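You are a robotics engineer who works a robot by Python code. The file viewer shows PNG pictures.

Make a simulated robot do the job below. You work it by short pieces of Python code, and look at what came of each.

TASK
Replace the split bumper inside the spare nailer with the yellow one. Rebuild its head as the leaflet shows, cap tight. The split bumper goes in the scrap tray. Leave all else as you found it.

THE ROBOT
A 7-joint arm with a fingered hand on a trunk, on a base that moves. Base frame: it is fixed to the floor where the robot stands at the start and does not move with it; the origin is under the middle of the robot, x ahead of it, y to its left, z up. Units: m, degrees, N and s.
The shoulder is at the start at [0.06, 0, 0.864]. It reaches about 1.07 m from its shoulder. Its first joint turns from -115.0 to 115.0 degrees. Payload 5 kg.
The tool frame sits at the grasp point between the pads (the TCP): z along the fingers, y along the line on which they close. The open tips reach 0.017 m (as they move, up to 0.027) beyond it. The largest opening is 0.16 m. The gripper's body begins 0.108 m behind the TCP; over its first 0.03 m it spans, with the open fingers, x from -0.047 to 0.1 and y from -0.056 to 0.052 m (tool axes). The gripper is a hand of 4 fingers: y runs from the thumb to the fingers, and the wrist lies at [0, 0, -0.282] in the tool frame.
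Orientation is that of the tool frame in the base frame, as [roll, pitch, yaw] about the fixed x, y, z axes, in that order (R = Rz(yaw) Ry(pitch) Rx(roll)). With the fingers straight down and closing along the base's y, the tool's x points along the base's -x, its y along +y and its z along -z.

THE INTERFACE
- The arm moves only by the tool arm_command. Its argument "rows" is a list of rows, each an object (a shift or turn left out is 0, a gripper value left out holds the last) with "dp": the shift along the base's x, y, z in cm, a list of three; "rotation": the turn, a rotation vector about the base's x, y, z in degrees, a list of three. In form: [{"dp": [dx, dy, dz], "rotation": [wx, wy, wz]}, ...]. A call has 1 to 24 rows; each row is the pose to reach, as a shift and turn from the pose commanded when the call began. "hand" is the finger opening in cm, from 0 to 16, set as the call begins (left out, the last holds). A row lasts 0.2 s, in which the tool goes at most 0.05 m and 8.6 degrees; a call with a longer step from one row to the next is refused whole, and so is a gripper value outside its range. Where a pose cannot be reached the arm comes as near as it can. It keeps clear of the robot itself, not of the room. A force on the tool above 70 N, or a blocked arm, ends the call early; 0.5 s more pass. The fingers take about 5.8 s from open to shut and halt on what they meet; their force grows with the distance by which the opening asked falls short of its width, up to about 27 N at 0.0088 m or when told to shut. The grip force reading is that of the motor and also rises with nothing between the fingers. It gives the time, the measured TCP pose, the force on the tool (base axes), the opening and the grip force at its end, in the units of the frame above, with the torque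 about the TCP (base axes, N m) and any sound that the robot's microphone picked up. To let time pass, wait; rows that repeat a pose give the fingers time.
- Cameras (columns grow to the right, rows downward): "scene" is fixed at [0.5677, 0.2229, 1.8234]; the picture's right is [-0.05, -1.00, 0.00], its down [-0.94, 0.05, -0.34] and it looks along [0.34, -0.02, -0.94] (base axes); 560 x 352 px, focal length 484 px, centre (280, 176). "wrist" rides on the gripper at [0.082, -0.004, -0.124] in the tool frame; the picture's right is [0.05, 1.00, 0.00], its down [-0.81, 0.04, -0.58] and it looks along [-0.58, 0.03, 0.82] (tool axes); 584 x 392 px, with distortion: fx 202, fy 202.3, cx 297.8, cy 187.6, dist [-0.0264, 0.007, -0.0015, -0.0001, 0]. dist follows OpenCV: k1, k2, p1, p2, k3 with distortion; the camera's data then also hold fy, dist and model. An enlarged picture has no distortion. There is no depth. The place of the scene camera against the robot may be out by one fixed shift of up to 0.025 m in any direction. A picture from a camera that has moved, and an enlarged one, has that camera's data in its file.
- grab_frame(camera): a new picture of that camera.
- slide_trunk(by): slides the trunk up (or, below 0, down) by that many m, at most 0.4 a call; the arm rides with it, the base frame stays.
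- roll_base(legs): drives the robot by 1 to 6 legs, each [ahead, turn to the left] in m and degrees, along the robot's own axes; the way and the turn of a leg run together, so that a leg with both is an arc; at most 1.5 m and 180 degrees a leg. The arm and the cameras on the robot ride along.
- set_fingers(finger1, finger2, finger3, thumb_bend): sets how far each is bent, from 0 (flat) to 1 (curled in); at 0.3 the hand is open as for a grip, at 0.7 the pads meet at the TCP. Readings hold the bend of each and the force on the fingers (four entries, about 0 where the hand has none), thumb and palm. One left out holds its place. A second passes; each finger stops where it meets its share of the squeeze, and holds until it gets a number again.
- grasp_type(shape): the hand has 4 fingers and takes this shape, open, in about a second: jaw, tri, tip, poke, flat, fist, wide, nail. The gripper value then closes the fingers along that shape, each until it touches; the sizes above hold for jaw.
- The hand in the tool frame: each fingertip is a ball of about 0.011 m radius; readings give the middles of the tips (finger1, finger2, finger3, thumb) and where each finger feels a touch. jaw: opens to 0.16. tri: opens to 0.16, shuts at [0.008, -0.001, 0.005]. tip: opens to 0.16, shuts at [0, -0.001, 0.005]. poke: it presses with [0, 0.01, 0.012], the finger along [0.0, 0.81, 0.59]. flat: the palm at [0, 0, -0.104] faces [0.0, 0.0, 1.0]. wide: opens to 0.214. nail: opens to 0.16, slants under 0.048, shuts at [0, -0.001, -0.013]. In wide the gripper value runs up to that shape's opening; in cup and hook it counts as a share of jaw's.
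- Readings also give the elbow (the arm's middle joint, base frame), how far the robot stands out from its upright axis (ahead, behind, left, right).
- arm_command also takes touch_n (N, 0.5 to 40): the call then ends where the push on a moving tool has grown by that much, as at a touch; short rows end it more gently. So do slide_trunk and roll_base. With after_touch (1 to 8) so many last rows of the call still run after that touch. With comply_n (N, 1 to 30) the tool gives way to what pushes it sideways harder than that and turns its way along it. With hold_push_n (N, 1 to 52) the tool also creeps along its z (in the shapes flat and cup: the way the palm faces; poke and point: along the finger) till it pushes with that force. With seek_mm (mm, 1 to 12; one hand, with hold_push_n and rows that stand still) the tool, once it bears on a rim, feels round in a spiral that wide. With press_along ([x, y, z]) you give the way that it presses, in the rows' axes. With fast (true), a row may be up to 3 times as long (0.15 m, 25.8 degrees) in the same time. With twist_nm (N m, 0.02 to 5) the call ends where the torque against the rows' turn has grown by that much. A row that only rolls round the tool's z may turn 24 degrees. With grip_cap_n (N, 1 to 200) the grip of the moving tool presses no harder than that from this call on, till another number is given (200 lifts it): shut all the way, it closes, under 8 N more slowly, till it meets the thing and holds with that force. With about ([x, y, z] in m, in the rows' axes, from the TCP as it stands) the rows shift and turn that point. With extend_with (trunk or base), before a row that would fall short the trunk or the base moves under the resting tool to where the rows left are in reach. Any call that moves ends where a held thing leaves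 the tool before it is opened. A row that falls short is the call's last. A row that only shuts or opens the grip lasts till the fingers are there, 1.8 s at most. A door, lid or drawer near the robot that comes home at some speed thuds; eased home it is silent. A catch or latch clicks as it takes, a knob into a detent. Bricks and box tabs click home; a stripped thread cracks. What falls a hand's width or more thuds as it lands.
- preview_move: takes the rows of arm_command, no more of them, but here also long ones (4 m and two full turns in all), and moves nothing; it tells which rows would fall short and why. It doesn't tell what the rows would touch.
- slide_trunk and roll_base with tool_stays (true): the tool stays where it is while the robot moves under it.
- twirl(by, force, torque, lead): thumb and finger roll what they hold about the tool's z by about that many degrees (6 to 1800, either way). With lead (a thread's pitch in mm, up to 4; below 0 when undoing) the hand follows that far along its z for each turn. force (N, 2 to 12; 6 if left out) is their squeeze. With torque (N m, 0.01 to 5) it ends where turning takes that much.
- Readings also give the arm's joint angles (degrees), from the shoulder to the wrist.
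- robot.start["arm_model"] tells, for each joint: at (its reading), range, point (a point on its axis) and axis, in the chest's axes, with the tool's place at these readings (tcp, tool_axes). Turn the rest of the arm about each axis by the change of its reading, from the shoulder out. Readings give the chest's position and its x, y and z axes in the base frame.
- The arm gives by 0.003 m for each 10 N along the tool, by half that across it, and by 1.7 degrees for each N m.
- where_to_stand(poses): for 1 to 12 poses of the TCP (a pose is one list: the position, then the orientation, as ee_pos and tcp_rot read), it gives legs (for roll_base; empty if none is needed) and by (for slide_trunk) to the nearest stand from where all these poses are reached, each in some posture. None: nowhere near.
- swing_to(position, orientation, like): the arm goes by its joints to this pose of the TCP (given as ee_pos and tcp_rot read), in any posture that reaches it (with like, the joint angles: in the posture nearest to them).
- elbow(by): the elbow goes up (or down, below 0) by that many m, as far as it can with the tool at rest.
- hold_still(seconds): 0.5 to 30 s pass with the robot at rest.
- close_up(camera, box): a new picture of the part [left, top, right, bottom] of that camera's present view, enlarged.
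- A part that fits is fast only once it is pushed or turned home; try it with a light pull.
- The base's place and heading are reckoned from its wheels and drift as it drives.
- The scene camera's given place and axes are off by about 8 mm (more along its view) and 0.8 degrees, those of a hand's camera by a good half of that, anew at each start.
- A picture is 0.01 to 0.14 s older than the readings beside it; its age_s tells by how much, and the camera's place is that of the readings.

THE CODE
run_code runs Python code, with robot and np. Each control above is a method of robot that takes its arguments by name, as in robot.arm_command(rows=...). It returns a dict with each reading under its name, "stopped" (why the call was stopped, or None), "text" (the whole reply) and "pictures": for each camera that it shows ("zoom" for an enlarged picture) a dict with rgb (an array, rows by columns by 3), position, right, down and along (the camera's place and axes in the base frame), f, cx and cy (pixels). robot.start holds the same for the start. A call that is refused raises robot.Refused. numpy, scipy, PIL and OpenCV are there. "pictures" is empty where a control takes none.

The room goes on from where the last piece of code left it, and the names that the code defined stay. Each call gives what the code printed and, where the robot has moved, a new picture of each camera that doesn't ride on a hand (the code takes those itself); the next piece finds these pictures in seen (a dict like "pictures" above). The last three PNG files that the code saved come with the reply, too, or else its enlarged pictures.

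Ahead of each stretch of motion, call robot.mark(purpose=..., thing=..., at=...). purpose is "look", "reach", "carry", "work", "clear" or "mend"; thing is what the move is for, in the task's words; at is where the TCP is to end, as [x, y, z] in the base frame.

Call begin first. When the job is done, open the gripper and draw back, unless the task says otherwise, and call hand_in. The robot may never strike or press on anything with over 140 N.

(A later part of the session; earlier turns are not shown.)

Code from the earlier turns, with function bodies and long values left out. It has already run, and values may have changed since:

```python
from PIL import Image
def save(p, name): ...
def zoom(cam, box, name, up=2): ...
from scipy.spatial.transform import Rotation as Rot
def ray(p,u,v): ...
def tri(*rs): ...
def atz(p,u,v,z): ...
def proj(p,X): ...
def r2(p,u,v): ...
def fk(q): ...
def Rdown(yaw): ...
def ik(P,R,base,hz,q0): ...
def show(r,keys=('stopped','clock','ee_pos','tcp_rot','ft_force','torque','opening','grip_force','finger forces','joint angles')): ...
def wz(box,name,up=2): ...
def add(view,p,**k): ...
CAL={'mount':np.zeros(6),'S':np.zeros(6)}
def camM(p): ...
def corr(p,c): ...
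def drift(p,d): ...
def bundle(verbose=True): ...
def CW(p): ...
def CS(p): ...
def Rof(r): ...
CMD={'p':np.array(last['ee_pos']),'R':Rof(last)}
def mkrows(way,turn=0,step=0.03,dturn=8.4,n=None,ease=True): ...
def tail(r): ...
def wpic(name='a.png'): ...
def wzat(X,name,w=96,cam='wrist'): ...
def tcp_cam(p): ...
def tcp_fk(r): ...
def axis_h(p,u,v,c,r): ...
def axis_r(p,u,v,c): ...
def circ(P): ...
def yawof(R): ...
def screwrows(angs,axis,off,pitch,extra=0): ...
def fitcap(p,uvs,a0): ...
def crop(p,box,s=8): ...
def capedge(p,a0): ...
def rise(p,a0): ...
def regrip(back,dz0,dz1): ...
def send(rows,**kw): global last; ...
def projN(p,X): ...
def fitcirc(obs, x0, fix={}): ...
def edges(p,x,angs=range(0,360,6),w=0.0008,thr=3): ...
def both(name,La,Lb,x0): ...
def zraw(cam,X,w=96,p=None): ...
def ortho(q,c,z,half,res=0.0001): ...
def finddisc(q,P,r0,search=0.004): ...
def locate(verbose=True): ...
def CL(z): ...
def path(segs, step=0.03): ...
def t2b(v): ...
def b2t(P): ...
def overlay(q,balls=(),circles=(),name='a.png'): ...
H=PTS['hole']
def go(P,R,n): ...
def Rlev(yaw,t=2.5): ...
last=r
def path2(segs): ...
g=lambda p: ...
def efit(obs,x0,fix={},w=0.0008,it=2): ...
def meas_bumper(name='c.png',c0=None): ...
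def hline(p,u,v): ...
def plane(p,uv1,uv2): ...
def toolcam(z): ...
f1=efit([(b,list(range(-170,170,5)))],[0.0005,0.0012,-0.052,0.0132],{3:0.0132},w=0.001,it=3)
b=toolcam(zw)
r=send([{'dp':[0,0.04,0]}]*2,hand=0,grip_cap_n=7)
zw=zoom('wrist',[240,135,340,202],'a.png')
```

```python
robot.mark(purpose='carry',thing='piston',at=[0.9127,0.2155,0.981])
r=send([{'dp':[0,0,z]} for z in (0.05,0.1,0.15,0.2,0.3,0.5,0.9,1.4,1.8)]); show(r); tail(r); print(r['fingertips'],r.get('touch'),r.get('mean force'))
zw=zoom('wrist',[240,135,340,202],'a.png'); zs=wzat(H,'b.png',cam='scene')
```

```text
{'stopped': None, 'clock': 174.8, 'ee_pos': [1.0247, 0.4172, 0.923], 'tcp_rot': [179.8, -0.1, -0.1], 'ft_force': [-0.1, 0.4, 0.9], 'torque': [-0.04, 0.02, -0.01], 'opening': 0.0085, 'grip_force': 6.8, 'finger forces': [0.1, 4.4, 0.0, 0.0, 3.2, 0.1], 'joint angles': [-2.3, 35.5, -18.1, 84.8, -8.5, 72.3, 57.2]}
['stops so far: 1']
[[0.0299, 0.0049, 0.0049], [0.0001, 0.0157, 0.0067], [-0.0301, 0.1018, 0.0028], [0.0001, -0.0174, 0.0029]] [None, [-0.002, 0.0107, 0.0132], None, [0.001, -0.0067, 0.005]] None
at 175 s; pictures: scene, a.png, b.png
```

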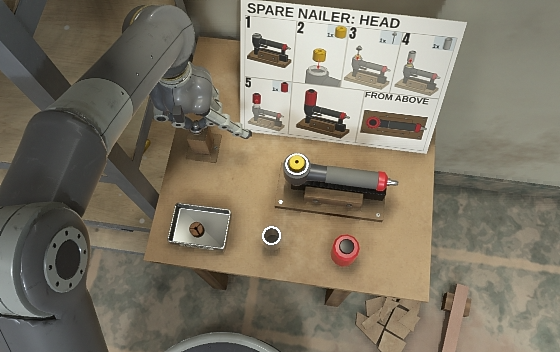

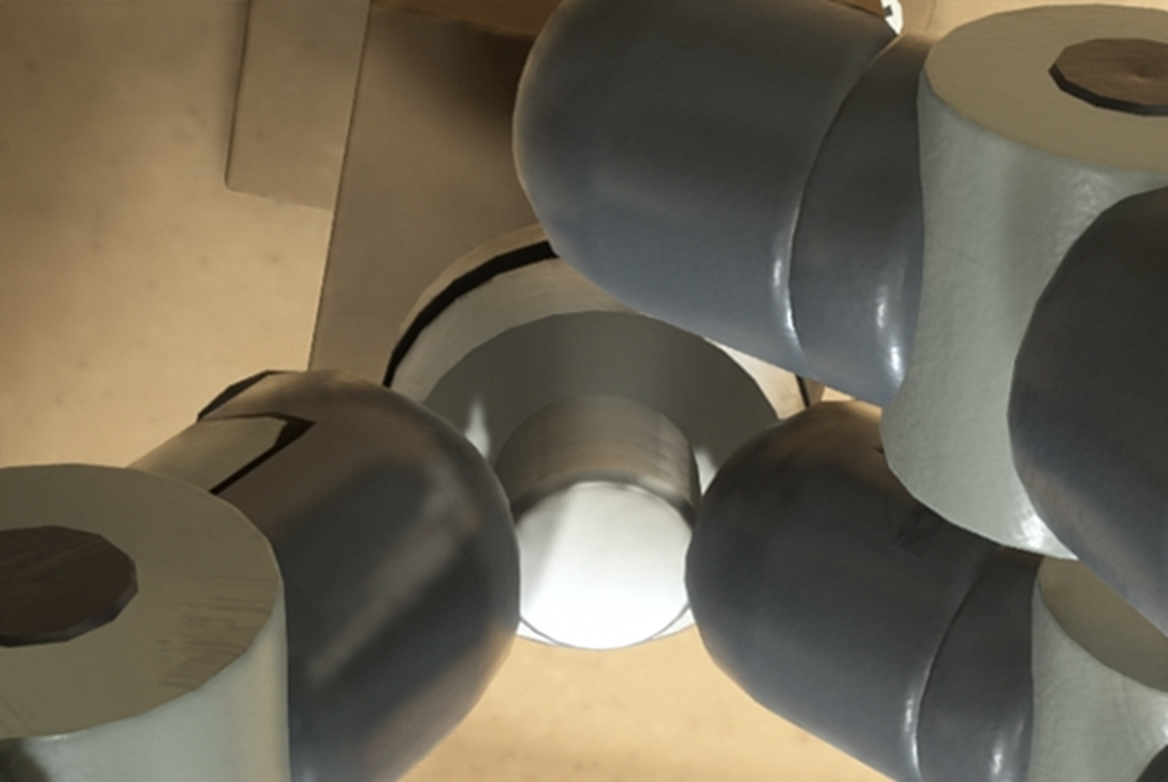

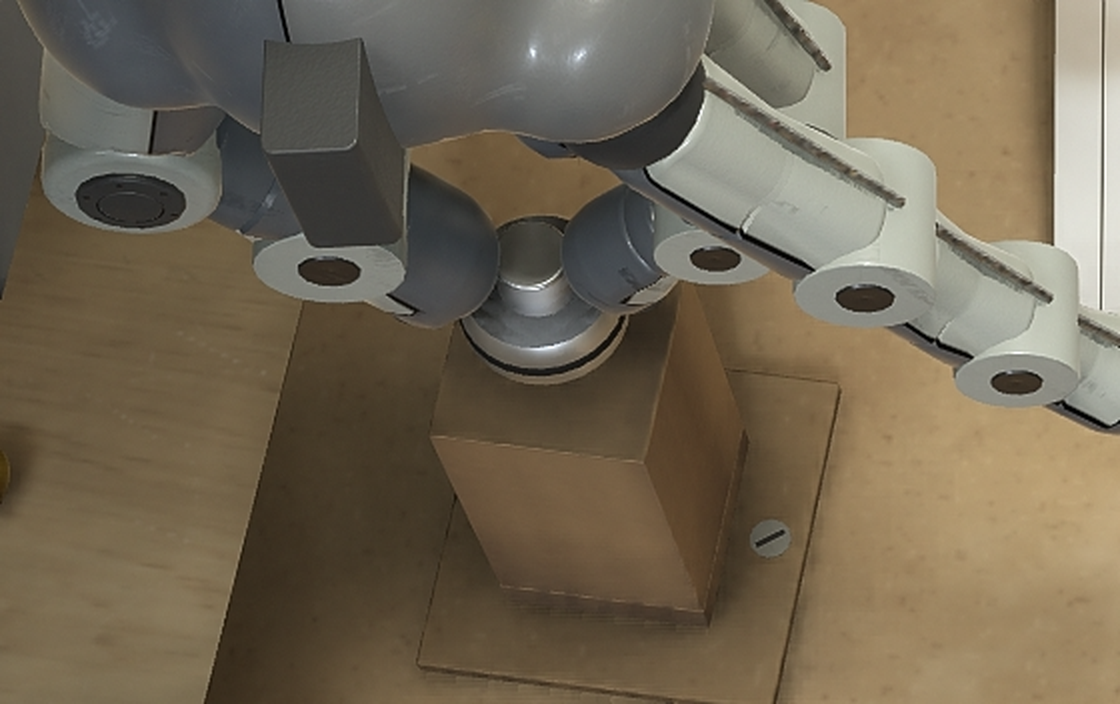

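```python
zk1=zw
r=send([{'dp':[0,0,z]} for z in (0.4,1.1,1.9,2.7,3.5,4.2,4.6)]); show(r); tail(r); print(r['fingertips'],r.get('touch'),r.get('mean force'))
zw=zoom('wrist',[240,135,340,202],'a.png'); zs=wzat(H,'b.png',cam='scene'); zw2=zoom('wrist',[240,100,340,167],'c.png')
```

```text
{'stopped': None, 'clock': 176.7, 'ee_pos': [1.0233, 0.4175, 0.9678], 'tcp_rot': [179.9, -0.1, -0.1], 'ft_force': [0.1, 0.0, -0.2], 'torque': [-0.03, 0.0, -0.03], 'opening': 0.0063, 'grip_force': 6.9, 'finger forces': [0.0, 4.3, 0.0, 0.0, 4.1, 0.0], 'joint angles': [-2.6, 32.9, -18.8, 82.1, -11.5, 78.8, 55.4]}
['stops so far: 1']
[[0.0299, 0.0049, 0.0049], [0.0001, 0.0157, 0.0067], [-0.0301, 0.1018, 0.0028], [-0.0005, -0.0163, 0.0034]] [None, [0.0001, 0.0092, 0.0097], None, [0.0002, -0.0068, 0.0059]] None
at 177 s; pictures: scene, a.png, b.png, c.png
```

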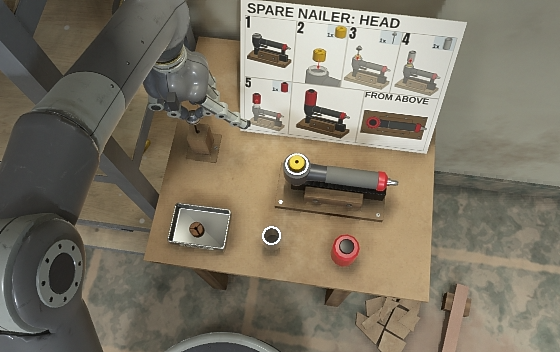

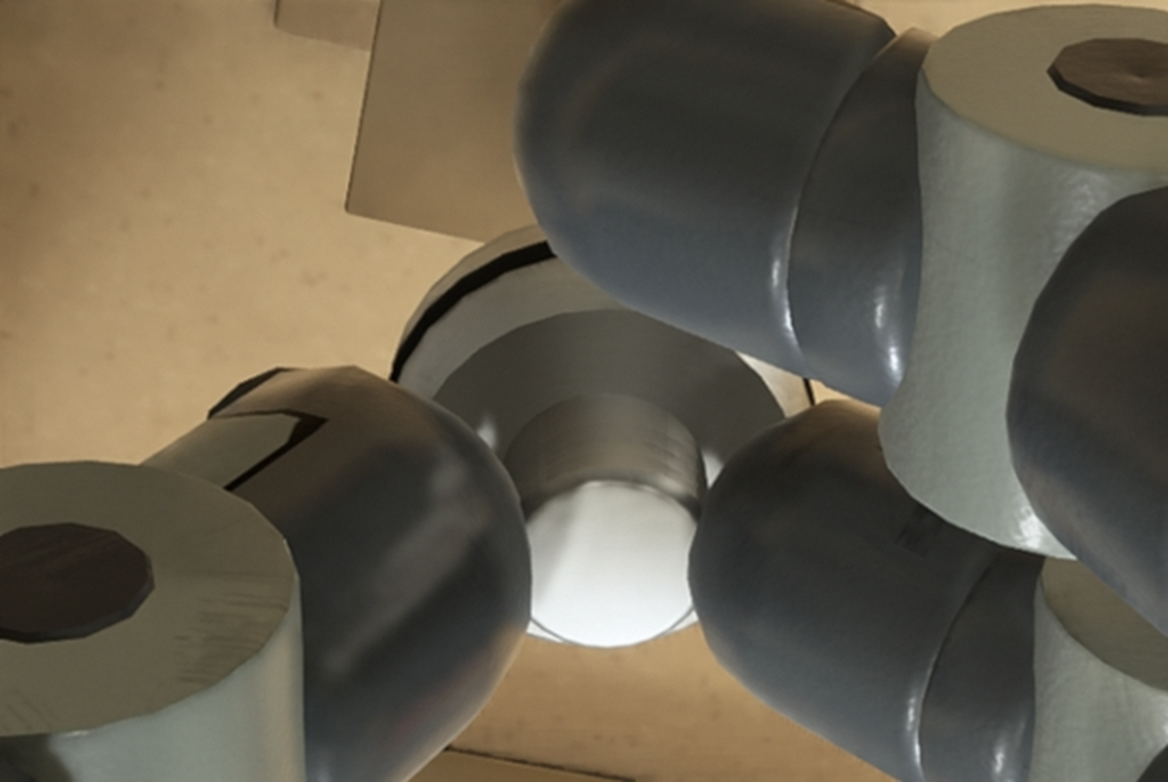

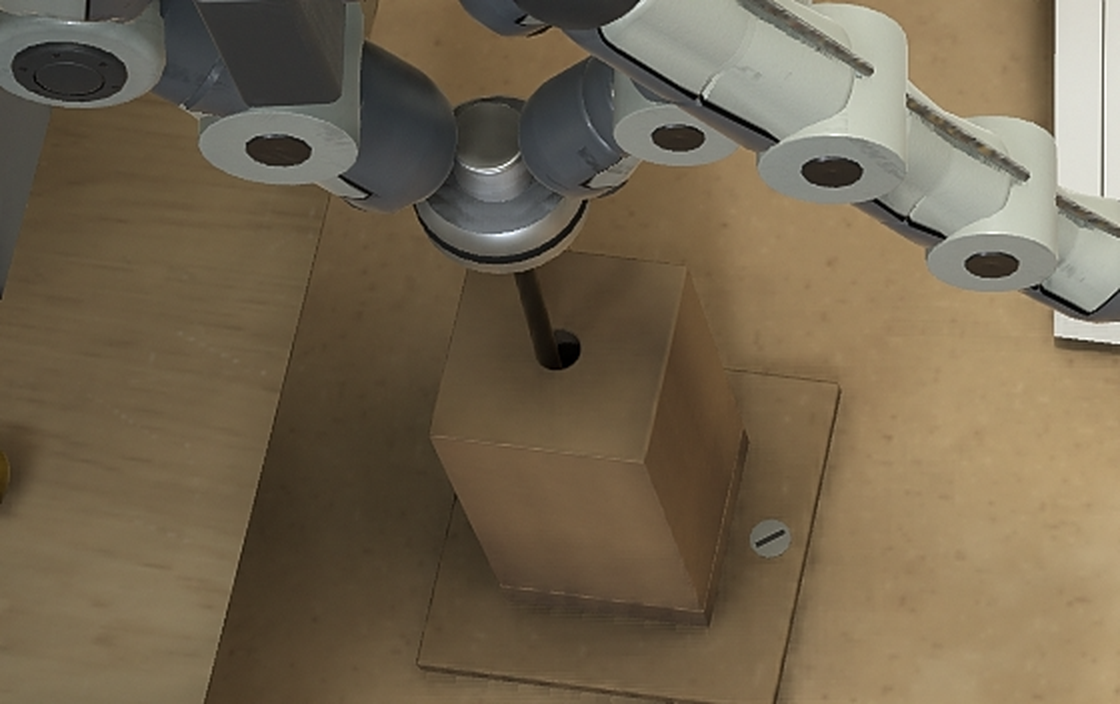

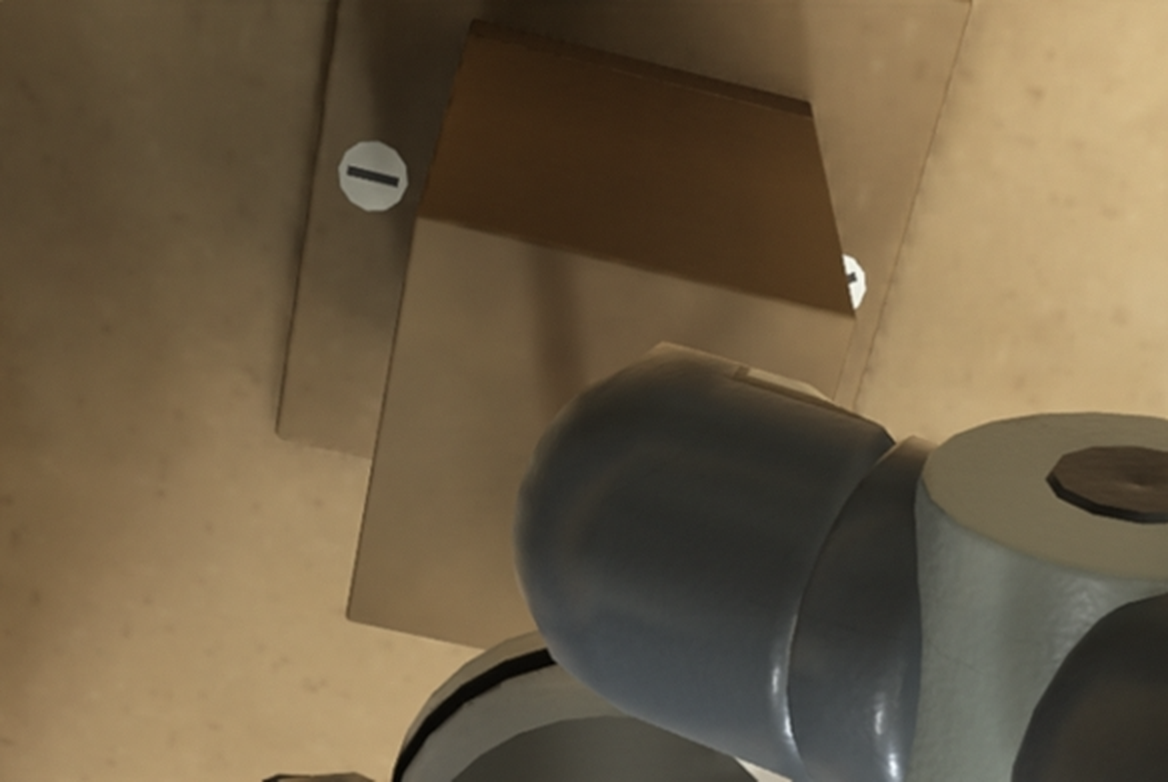

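```python
zk2=zw
r=send([{'dp':[0,-0.12,0.08]},{'dp':[0,-0.25,0.16]},{'dp':[0,-0.35,0.22]}]); show(r); tail(r); print(r['fingertips'],r.get('touch'),r.get('mean force'))
zw=zoom('wrist',[240,135,340,202],'a.png'); zs=wzat(H,'b.png',cam='scene')
```

```text
{'stopped': None, 'clock': 177.5, 'ee_pos': [1.0233, 0.4138, 0.9698], 'tcp_rot': [179.9, 0.0, -0.2], 'ft_force': [-0.3, -0.4, -0.2], 'torque': [0.0, -0.02, -0.03], 'opening': 0.0063, 'grip_force': 7.2, 'finger forces': [0.1, 4.1, 0.0, 0.1, 4.3, 0.0], 'joint angles': [-2.2, 32.9, -18.9, 81.8, -11.7, 79.3, 55.0]}
['stops so far: 1']
[[0.0299, 0.0049, 0.0049], [0.0001, 0.0157, 0.0067], [-0.0301, 0.1018, 0.0028], [-0.0005, -0.0163, 0.0034]] [None, [-0.0002, 0.009, 0.0082], None, [0.0004, -0.007, 0.0059]] None
at 177 s; pictures: scene, a.png, b.png
```

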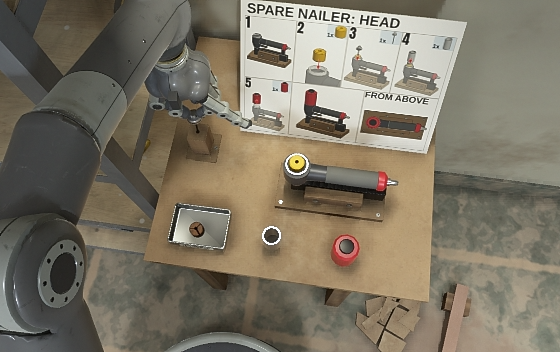

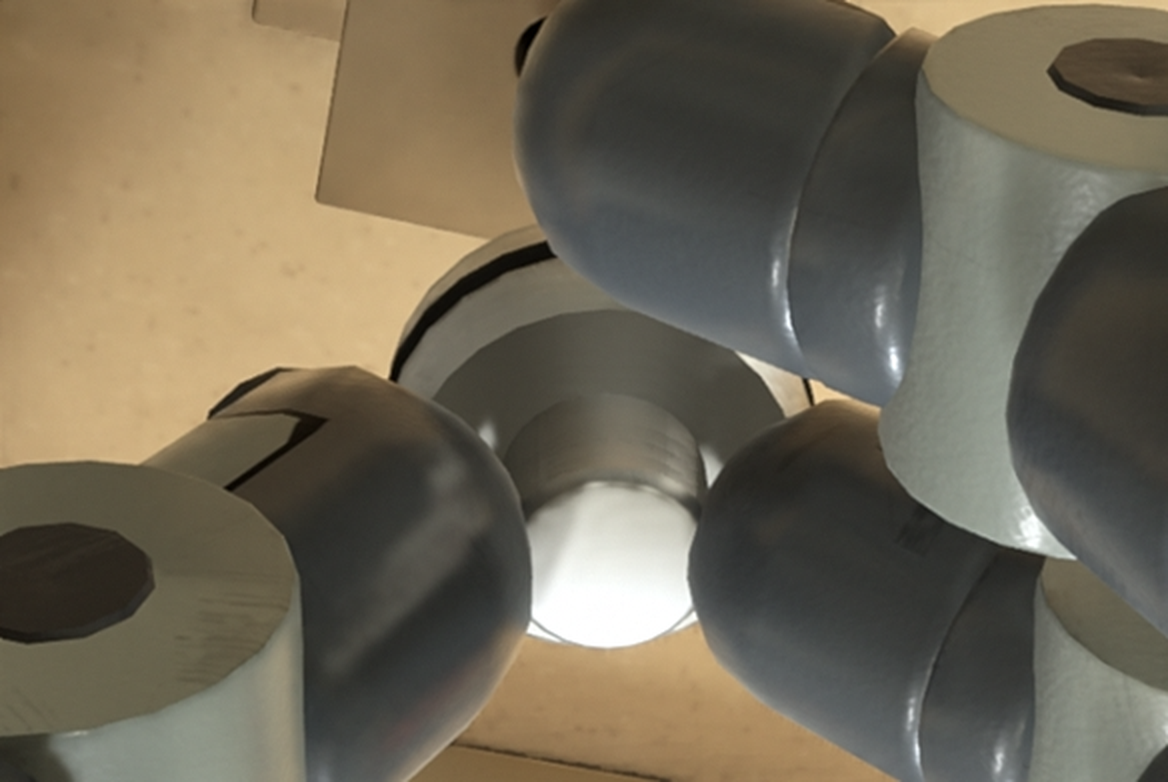

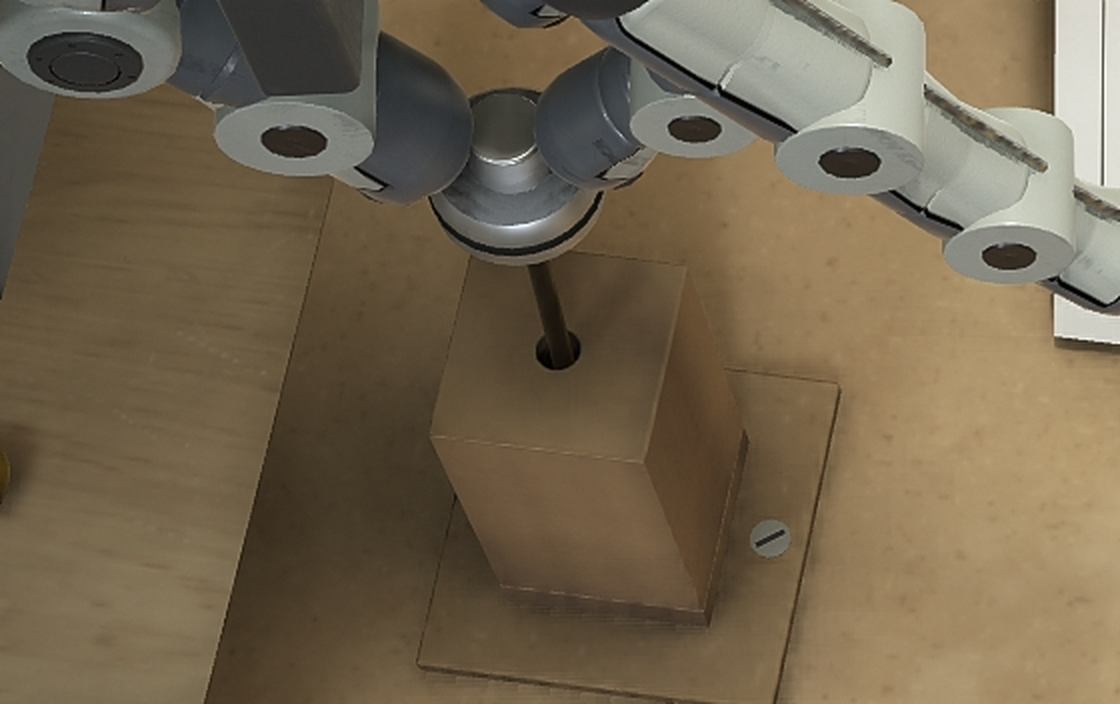

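```python
a=CS(zs); bt=toolcam(zw)
hf=efit([(bt,list(range(-55,70,4)))],[0.0,-0.0007,-0.008,0.0132],{3:0.0132,2:-0.008},w=0.001); print('face in hand',hf)
kt=efit([(bt,list(range(-50,55,5))+list(range(135,226,5)))],[0.0,-0.0007,0.0013,0.0067],{2:0.0013},w=0.0005); print('knob in hand',kt)
zf=0.9705-0.008
fs=fitcirc([(a,[(512,223),(470,212),(560,205),(448,190),(580,188)])],[1.022,0.415,zf,0.0132],{2:zf,3:0.0132}); print(fs)
fs=efit([(a,list(range(115,235,4)))],fs[0],{2:zf,3:0.0132},w=0.0006); print(fs)
rp=atz(a,559/2,349/2,0.887); v=rp-fs[0][:3]; v/=np.linalg.norm(v); print(rp,v,np.degrees(v[:2]),tcp_fk(last),tcp_cam(zw))
overlay(a,[],[fs[0],fs[0]+[0,0,0.0093,-0.0065]],'b.png'); overlay(bt,[],[hf[0],kt[0]],'a.png')
```

```text
face in hand (array([ 0.0007, -0.0006, -0.008 ,  0.0132]), 0.107, [30])
knob in hand (array([-0.0002, -0.0012,  0.0013,  0.0069]), 0.194, [26])
(array([1.0222, 0.4132, 0.9625, 0.0132]), 0.157)
(array([1.0217, 0.4132, 0.9625, 0.0132]), 0.133, [17])
[1.0224 0.4195 0.887 ] [ 0.0091  0.0838 -0.9964] [0.5215 4.8007] (array([1.0238, 0.4126, 0.9694]), array([179.8185,   0.0184,  -0.2878])) (array([1.0214, 0.4142, 0.9706]), array([179.8222,  -0.0245,  -0.0376]))
at 177 s; pictures: b.png, a.png
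```

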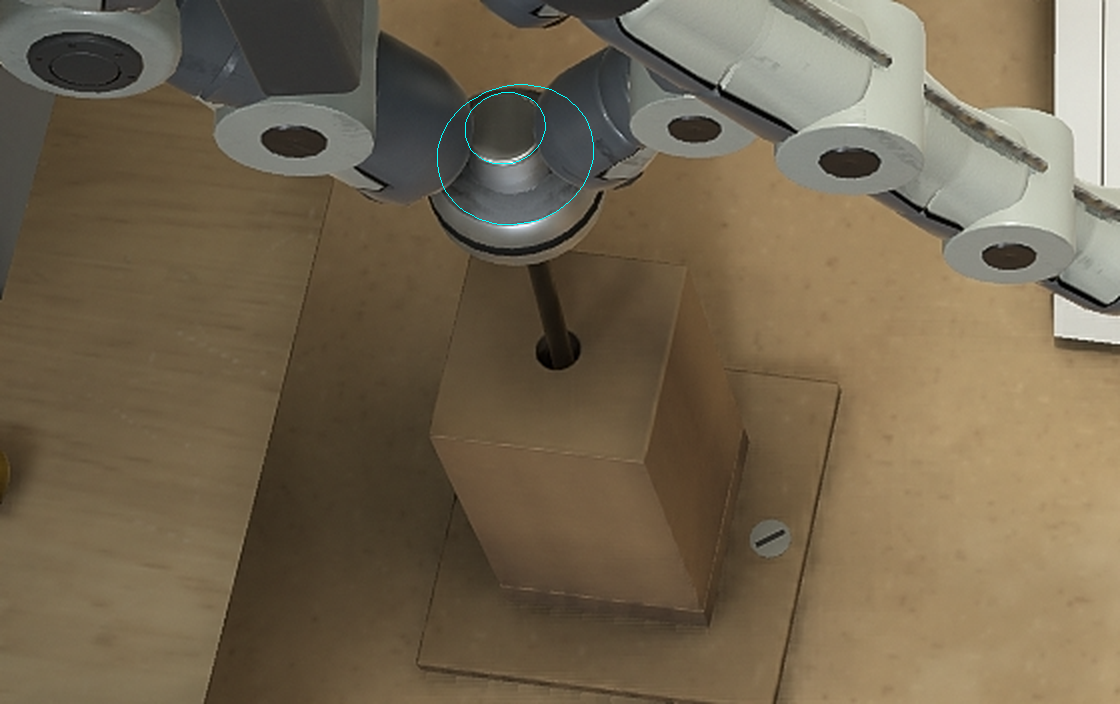

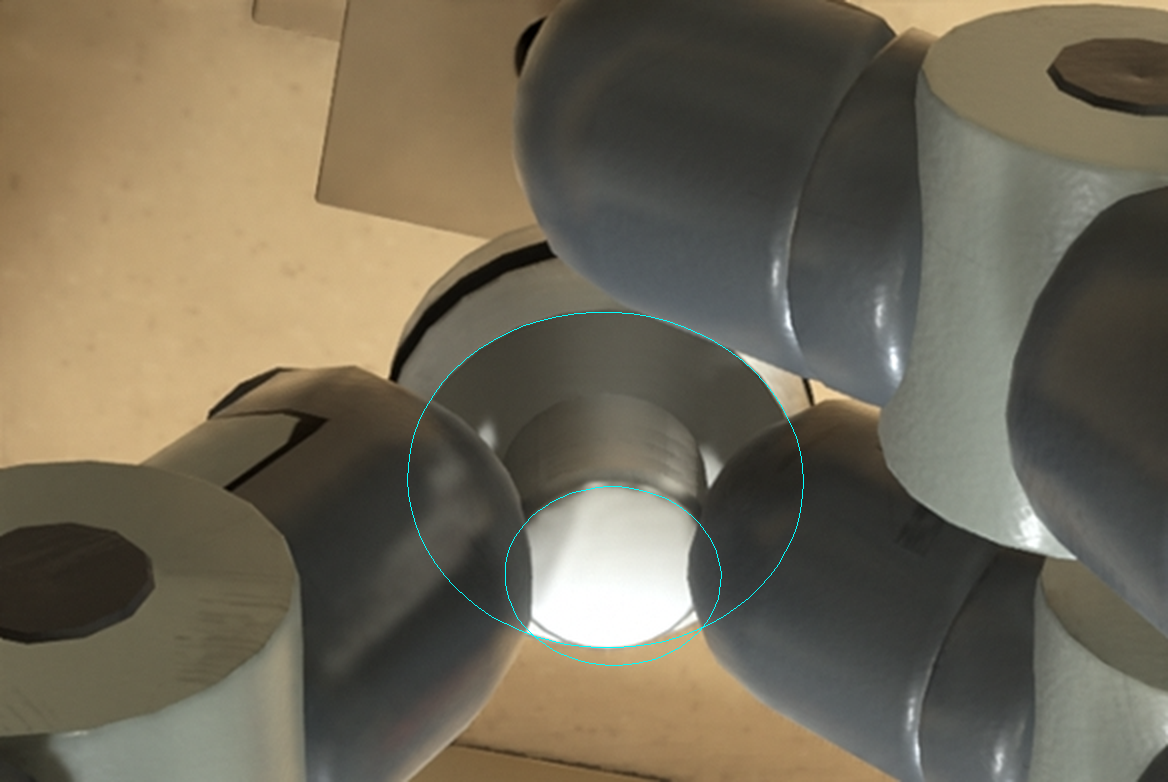

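```python
p=CMD['p'].copy(); Rt=Rot.from_rotvec([-4.7,0.4,0],degrees=True).as_matrix()@CMD['R']
rows=path2([([[p[0],p[1]-0.0005,p[2]+0.03]],None,0.012),([[1.0,0.38,1.045],[0.96,0.30,1.075],[0.918,0.228,1.078],[0.912,0.2169,1.064]],Rt,0.03)])
print(len(rows),robot.preview_move(rows=rows)['text'])
r=send(rows); show(r); tail(r); print(r['fingertips'],r.get('touch'))
locate()
zw=zoom('wrist',[240,135,340,202],'a.png'); zs=zoom('scene',[250,120,346,180],'b.png'); zw2=zoom('wrist',[230,95,330,162],'c.png')
```

```text
14 every row is in reach
fingertips at the last pose, as now bent (base frame): [[0.943, 0.212, 1.058], [0.913, 0.201, 1.057], [0.883, 0.115, 1.07], [0.913, 0.234, 1.058]]
{'stopped': None, 'clock': 180.7, 'ee_pos': [0.9138, 0.2182, 1.0628], 'tcp_rot': [175.1, 0.6, 0.1], 'ft_force': [0.5, -0.1, -1.4], 'torque': [0.01, 0.02, -0.02], 'opening': 0.0063, 'grip_force': 6.7, 'finger forces': [0.1, 4.1, 0.0, 0.1, 4.1, 0.0], 'joint angles': [10.0, 20.7, -25.9, 87.2, -20.2, 85.7, 34.7]}
['stops so far: 1']
[[0.0299, 0.0049, 0.0049], [0.0001, 0.0157, 0.0067], [-0.0301, 0.1018, 0.0028], [-0.0005, -0.0163, 0.0034]] [None, [-0.0001, 0.0089, 0.0077], None, [0.0, -0.0072, 0.0059]]
  sBL [-0.4  0.8] 0.52;  sFL [-0.5  1. ] 0.34;  sBR [-0.4  1.1] 0.49;  sFR [2.8 1.4] 0.14;  sSt [-0.5  1.1] 0.55;
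  TCP by landmarks [0.9119 0.2183 1.0639] [175.19   0.46   0.15] n 3 res [-0.6  0.2  0.3  0.   0.4 -0.2] cmd [0.912  0.2169 1.064 ] fk [0.9133 0.2179 1.0631]
at 181 s; pictures: scene, a.png, b.png, c.png
```

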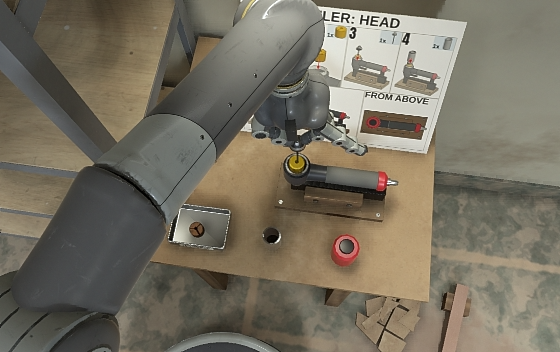

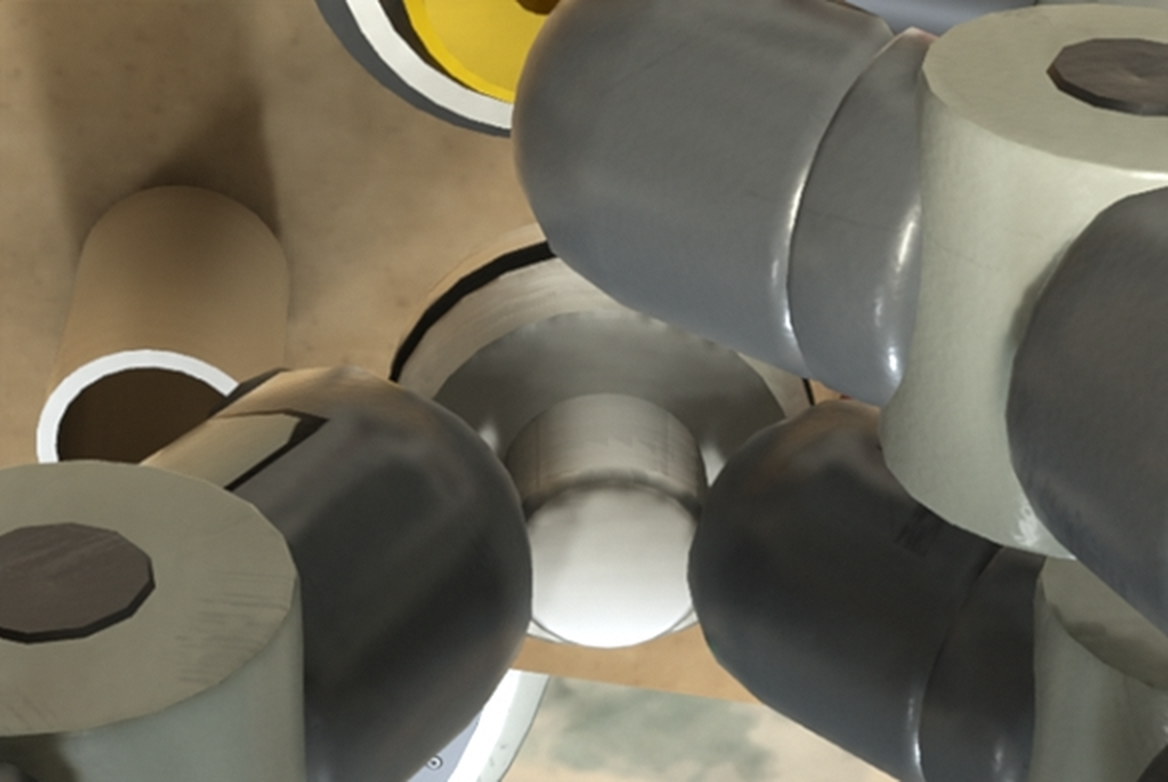

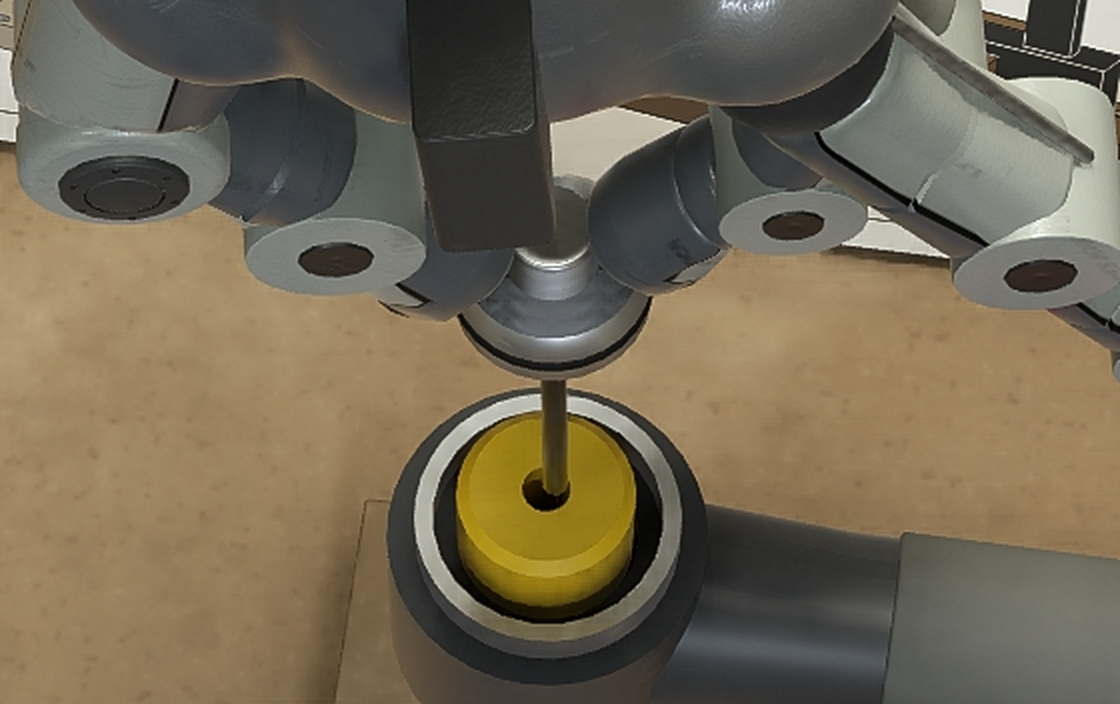

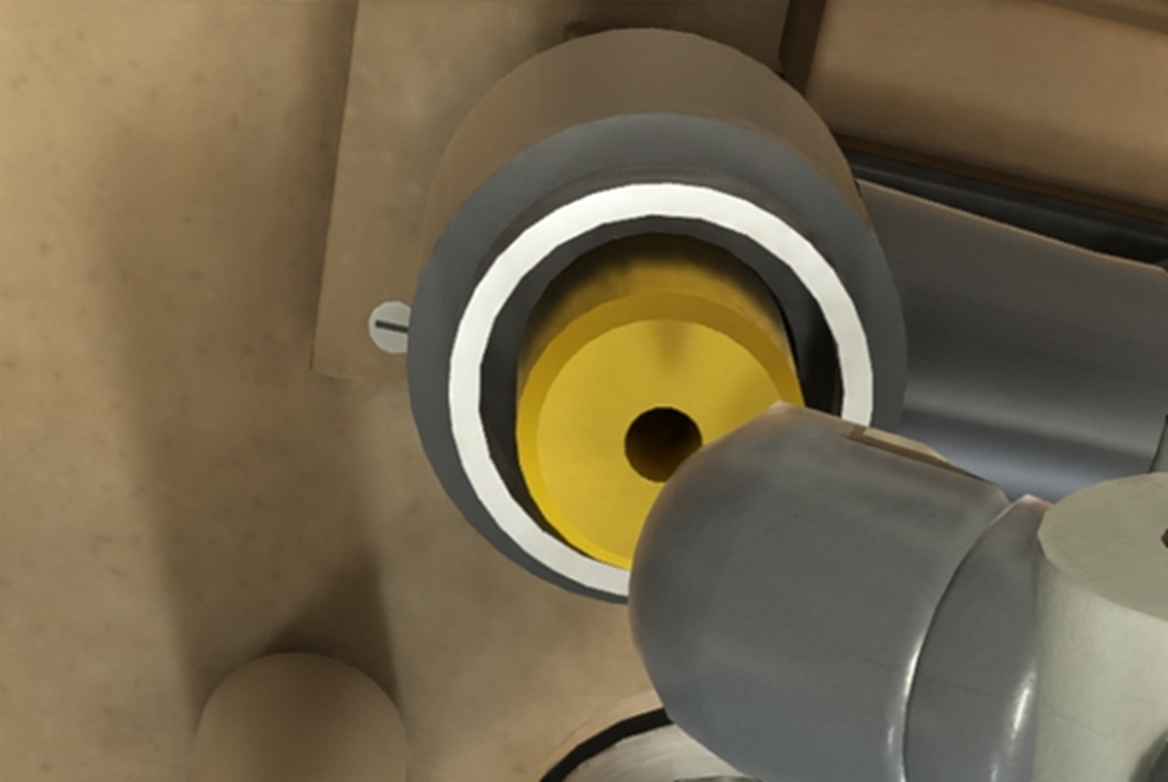

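```python
a,b=CS(zs),CL(zw)
fc=fitcirc([(a,[(553,337),(505,325),(600,325),(480,305),(630,300)]),(b,[(603,311),(520,327),(460,367),(432,400),(745,362),(783,415)])],[0.9125,0.217,1.056,0.0132],{3:0.0132}); print(fc)
fc=efit([(a,list(range(115,240,4))),(b,list(range(-58,-40,3))+list(range(0,66,4)))],fc[0],{3:0.0132},w=0.0006); print(fc)
F=fc[0][:3]; tip=atz(a,555/2,484/2,F[2]-0.0818); print(tip,np.degrees((tip-F)[:2]/0.082))
Image.fromarray((255*(crop(zs,(250,215,305,265),14)/255.)**0.6).astype(np.uint8)).save('a.png')
```

```text
(array([0.9119, 0.2173, 1.0546, 0.0132]), 0.089)
(array([0.9119, 0.2174, 1.0545, 0.0132]), 0.126, [30, 21])
[0.9094 0.2161 0.9727] [-1.6937 -0.8837]
at 181 s; pictures: a.png
```

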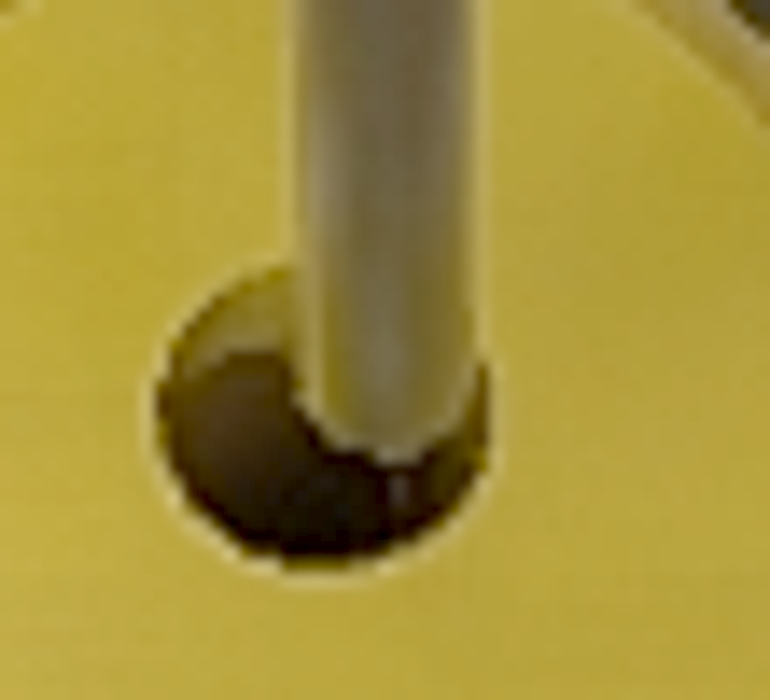

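```python
r=send([{'dp':[0.03,-0.04,-0.25],'rotation':[0.45,-0.85,0]},{'dp':[0.055,-0.075,-0.55],'rotation':[0.9,-1.7,0]}]); show(r)
locate()
zw=zoom('wrist',[240,135,340,202],'c.png'); zs=zoom('scene',[250,120,346,180],'b.png')
a,b=CS(zs),CL(zw)
fc=efit([(a,list(range(115,240,4))),(b,list(range(-58,-40,3))+list(range(0,66,4)))],[0.9127,0.2168,1.049,0.0132],{3:0.0132},w=0.0009,it=3); print(fc)
Image.fromarray((255*(crop(zs,(250,215,305,265),14)/255.)**0.6).astype(np.uint8)).save('a.png')
print((projN(a,[0.9127,0.2168,fc[0][2]-0.0818])-[250,215])*14)
```

```text
{'stopped': None, 'clock': 181.5, 'ee_pos': [0.9134, 0.2173, 1.0578], 'tcp_rot': [175.9, -1.4, 0.1], 'ft_force': [0.3, -0.6, 0.2], 'torque': [0.02, -0.01, 0.05], 'opening': 0.0056, 'grip_force': 7.3, 'finger forces': [0.1, 4.8, 0.0, 0.0, 4.9, 0.0], 'joint angles': [10.6, 19.9, -25.7, 89.0, -17.8, 82.7, 34.9]}
  sBL [-0.5 -0.3] 0.52;  sFL [-0.6 -0. ] 0.28;  sBR [-0.8 -0.5] 0.48;  sFR [ 2.8 -3.7] 0.13;  sSt [-0.5  0.1] 0.54;
  TCP by landmarks [0.9127 0.2171 1.0588] [175.84  -1.37   0.16] n 3 res [-0.4  0.4  0.1 -0.4  0.3 -0.2] cmd [0.9126 0.2161 1.0585] fk [0.9139 0.2172 1.0578]
(array([0.9127, 0.2163, 1.0491, 0.0132]), 0.087, [31, 19])
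[343.8906 338.3734]
at 181 s; pictures: scene, c.png, b.png, a.png
```

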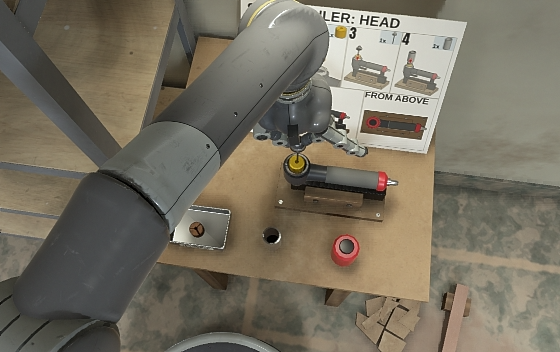

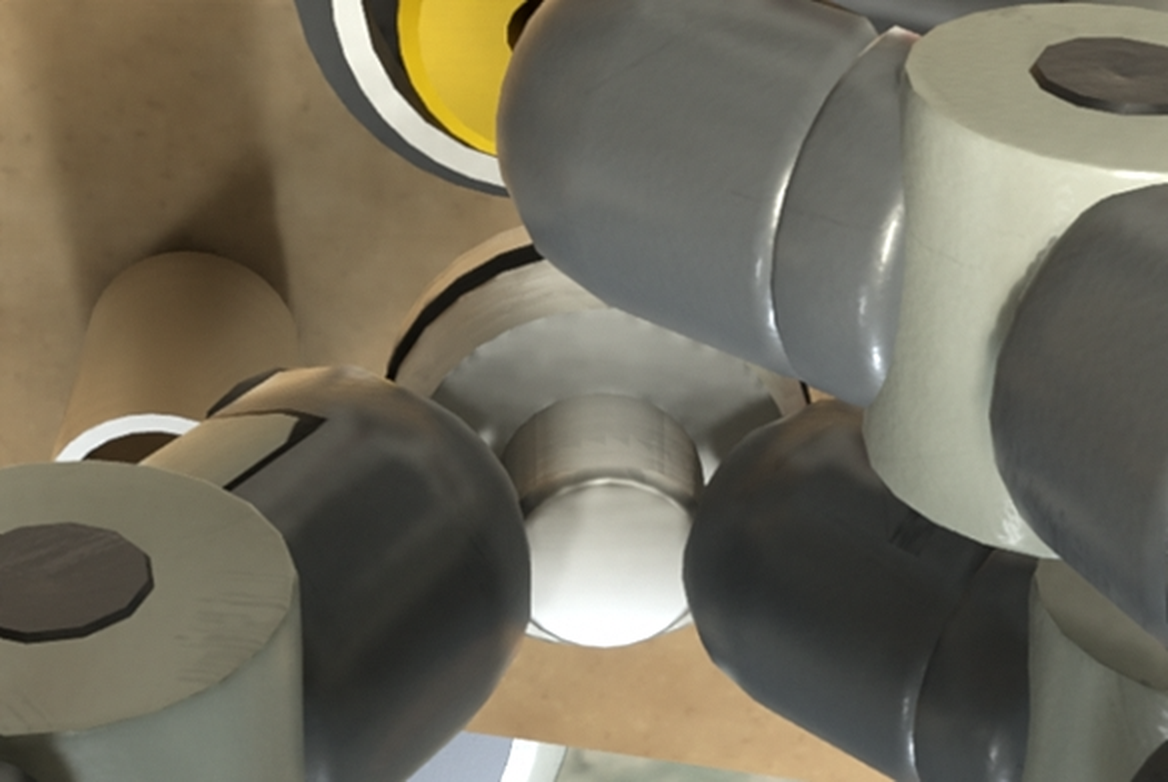

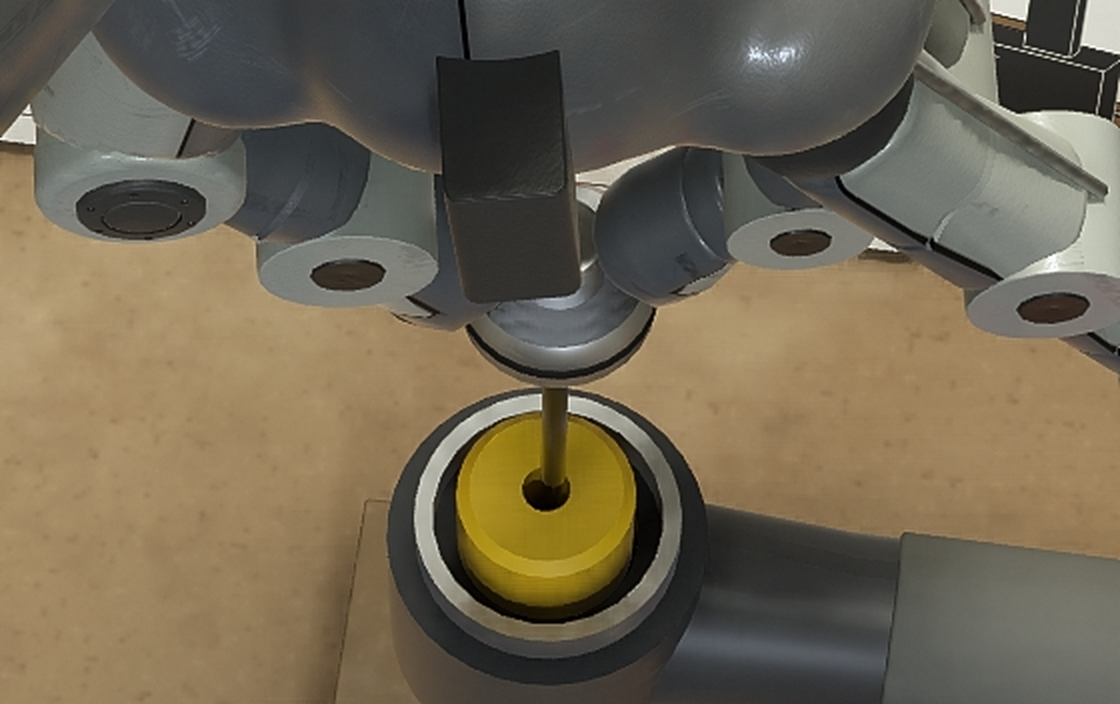

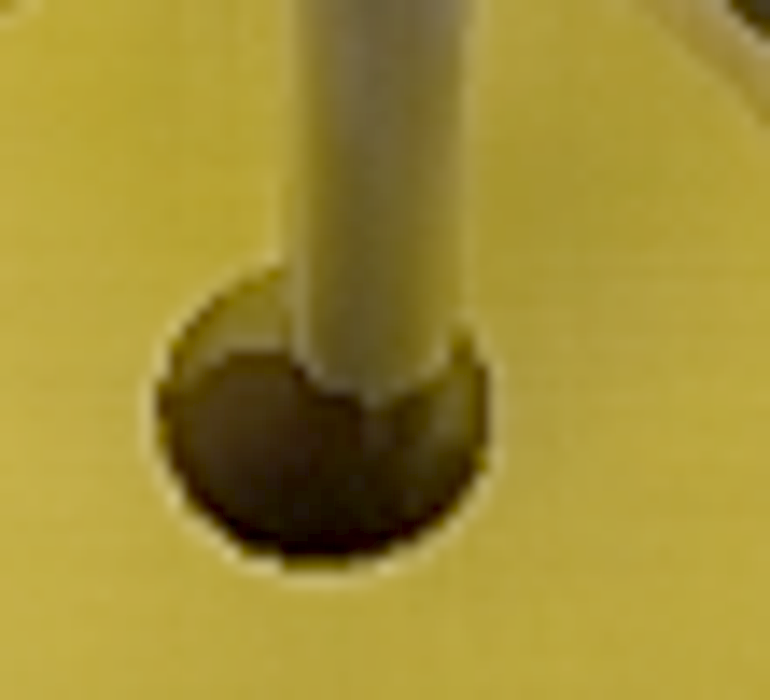

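```python
r=send([{'dp':[-0.02,0.07,-z]} for z in (0.15,0.4,0.8,1.3,1.8,2.2,2.5,2.75,3.0,3.3,3.7,4.0)],touch_n=2.2); show(r); tail(r); print(r['fingertips'],r.get('touch'))
locate()
zw=zoom('wrist',[240,135,340,202],'c.png'); zs=zoom('scene',[250,120,346,180],'b.png')
a,b=CS(zs),CL(zw)
F0=t2b([0.0003,0.0006,0.0095]); print(F0)
fc=efit([(b,list(range(-58,-40,3))+list(range(0,66,4)))],np.r_[F0,0.0132],{2:F0[2],3:0.0132},w=0.0009,it=3); print(fc)
```

```text
{'stopped': None, 'clock': 184.3, 'ee_pos': [0.9134, 0.2164, 1.0166], 'tcp_rot': [175.9, -1.3, 0.1], 'ft_force': [-0.1, 0.2, 0.2], 'torque': [0.0, 0.0, -0.01], 'opening': 0.0056, 'grip_force': 6.7, 'finger forces': [0.1, 4.8, 0.0, 0.1, 5.0, 0.1], 'joint angles': [10.8, 21.5, -25.3, 92.9, -14.6, 76.1, 36.9]}
['stops so far: 1']
[[0.0286, 0.0039, 0.0052], [0.0001, 0.0157, 0.0067], [-0.0301, 0.1018, 0.0028], [-0.0005, -0.0163, 0.0034]] [None, [0.0006, 0.008, 0.0085], None, [0.0003, -0.0069, 0.0059]]
  sBL [-0.3 -0.5] 0.55;  sFL [-0.3 -0.3] 0.27;  sBR [-0.7 -0.3] 0.49;  sFR [-4.7 -3.1] 0.16;  sSt [-0.3 -0.6] 0.51;
  TCP by landmarks [0.9129 0.2177 1.0176] [175.83  -1.34   0.15] n 3 res [-0.2  0.4  0.2 -0.6 -0.   0. ] cmd [0.9124 0.2168 1.0185] fk [0.9138 0.2175 1.0171]
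[0.9135 0.2164 1.0082]
(array([0.9132, 0.2169, 1.0082, 0.0132]), 0.037, [19])
at 184 s; pictures: scene, c.png, b.png
```

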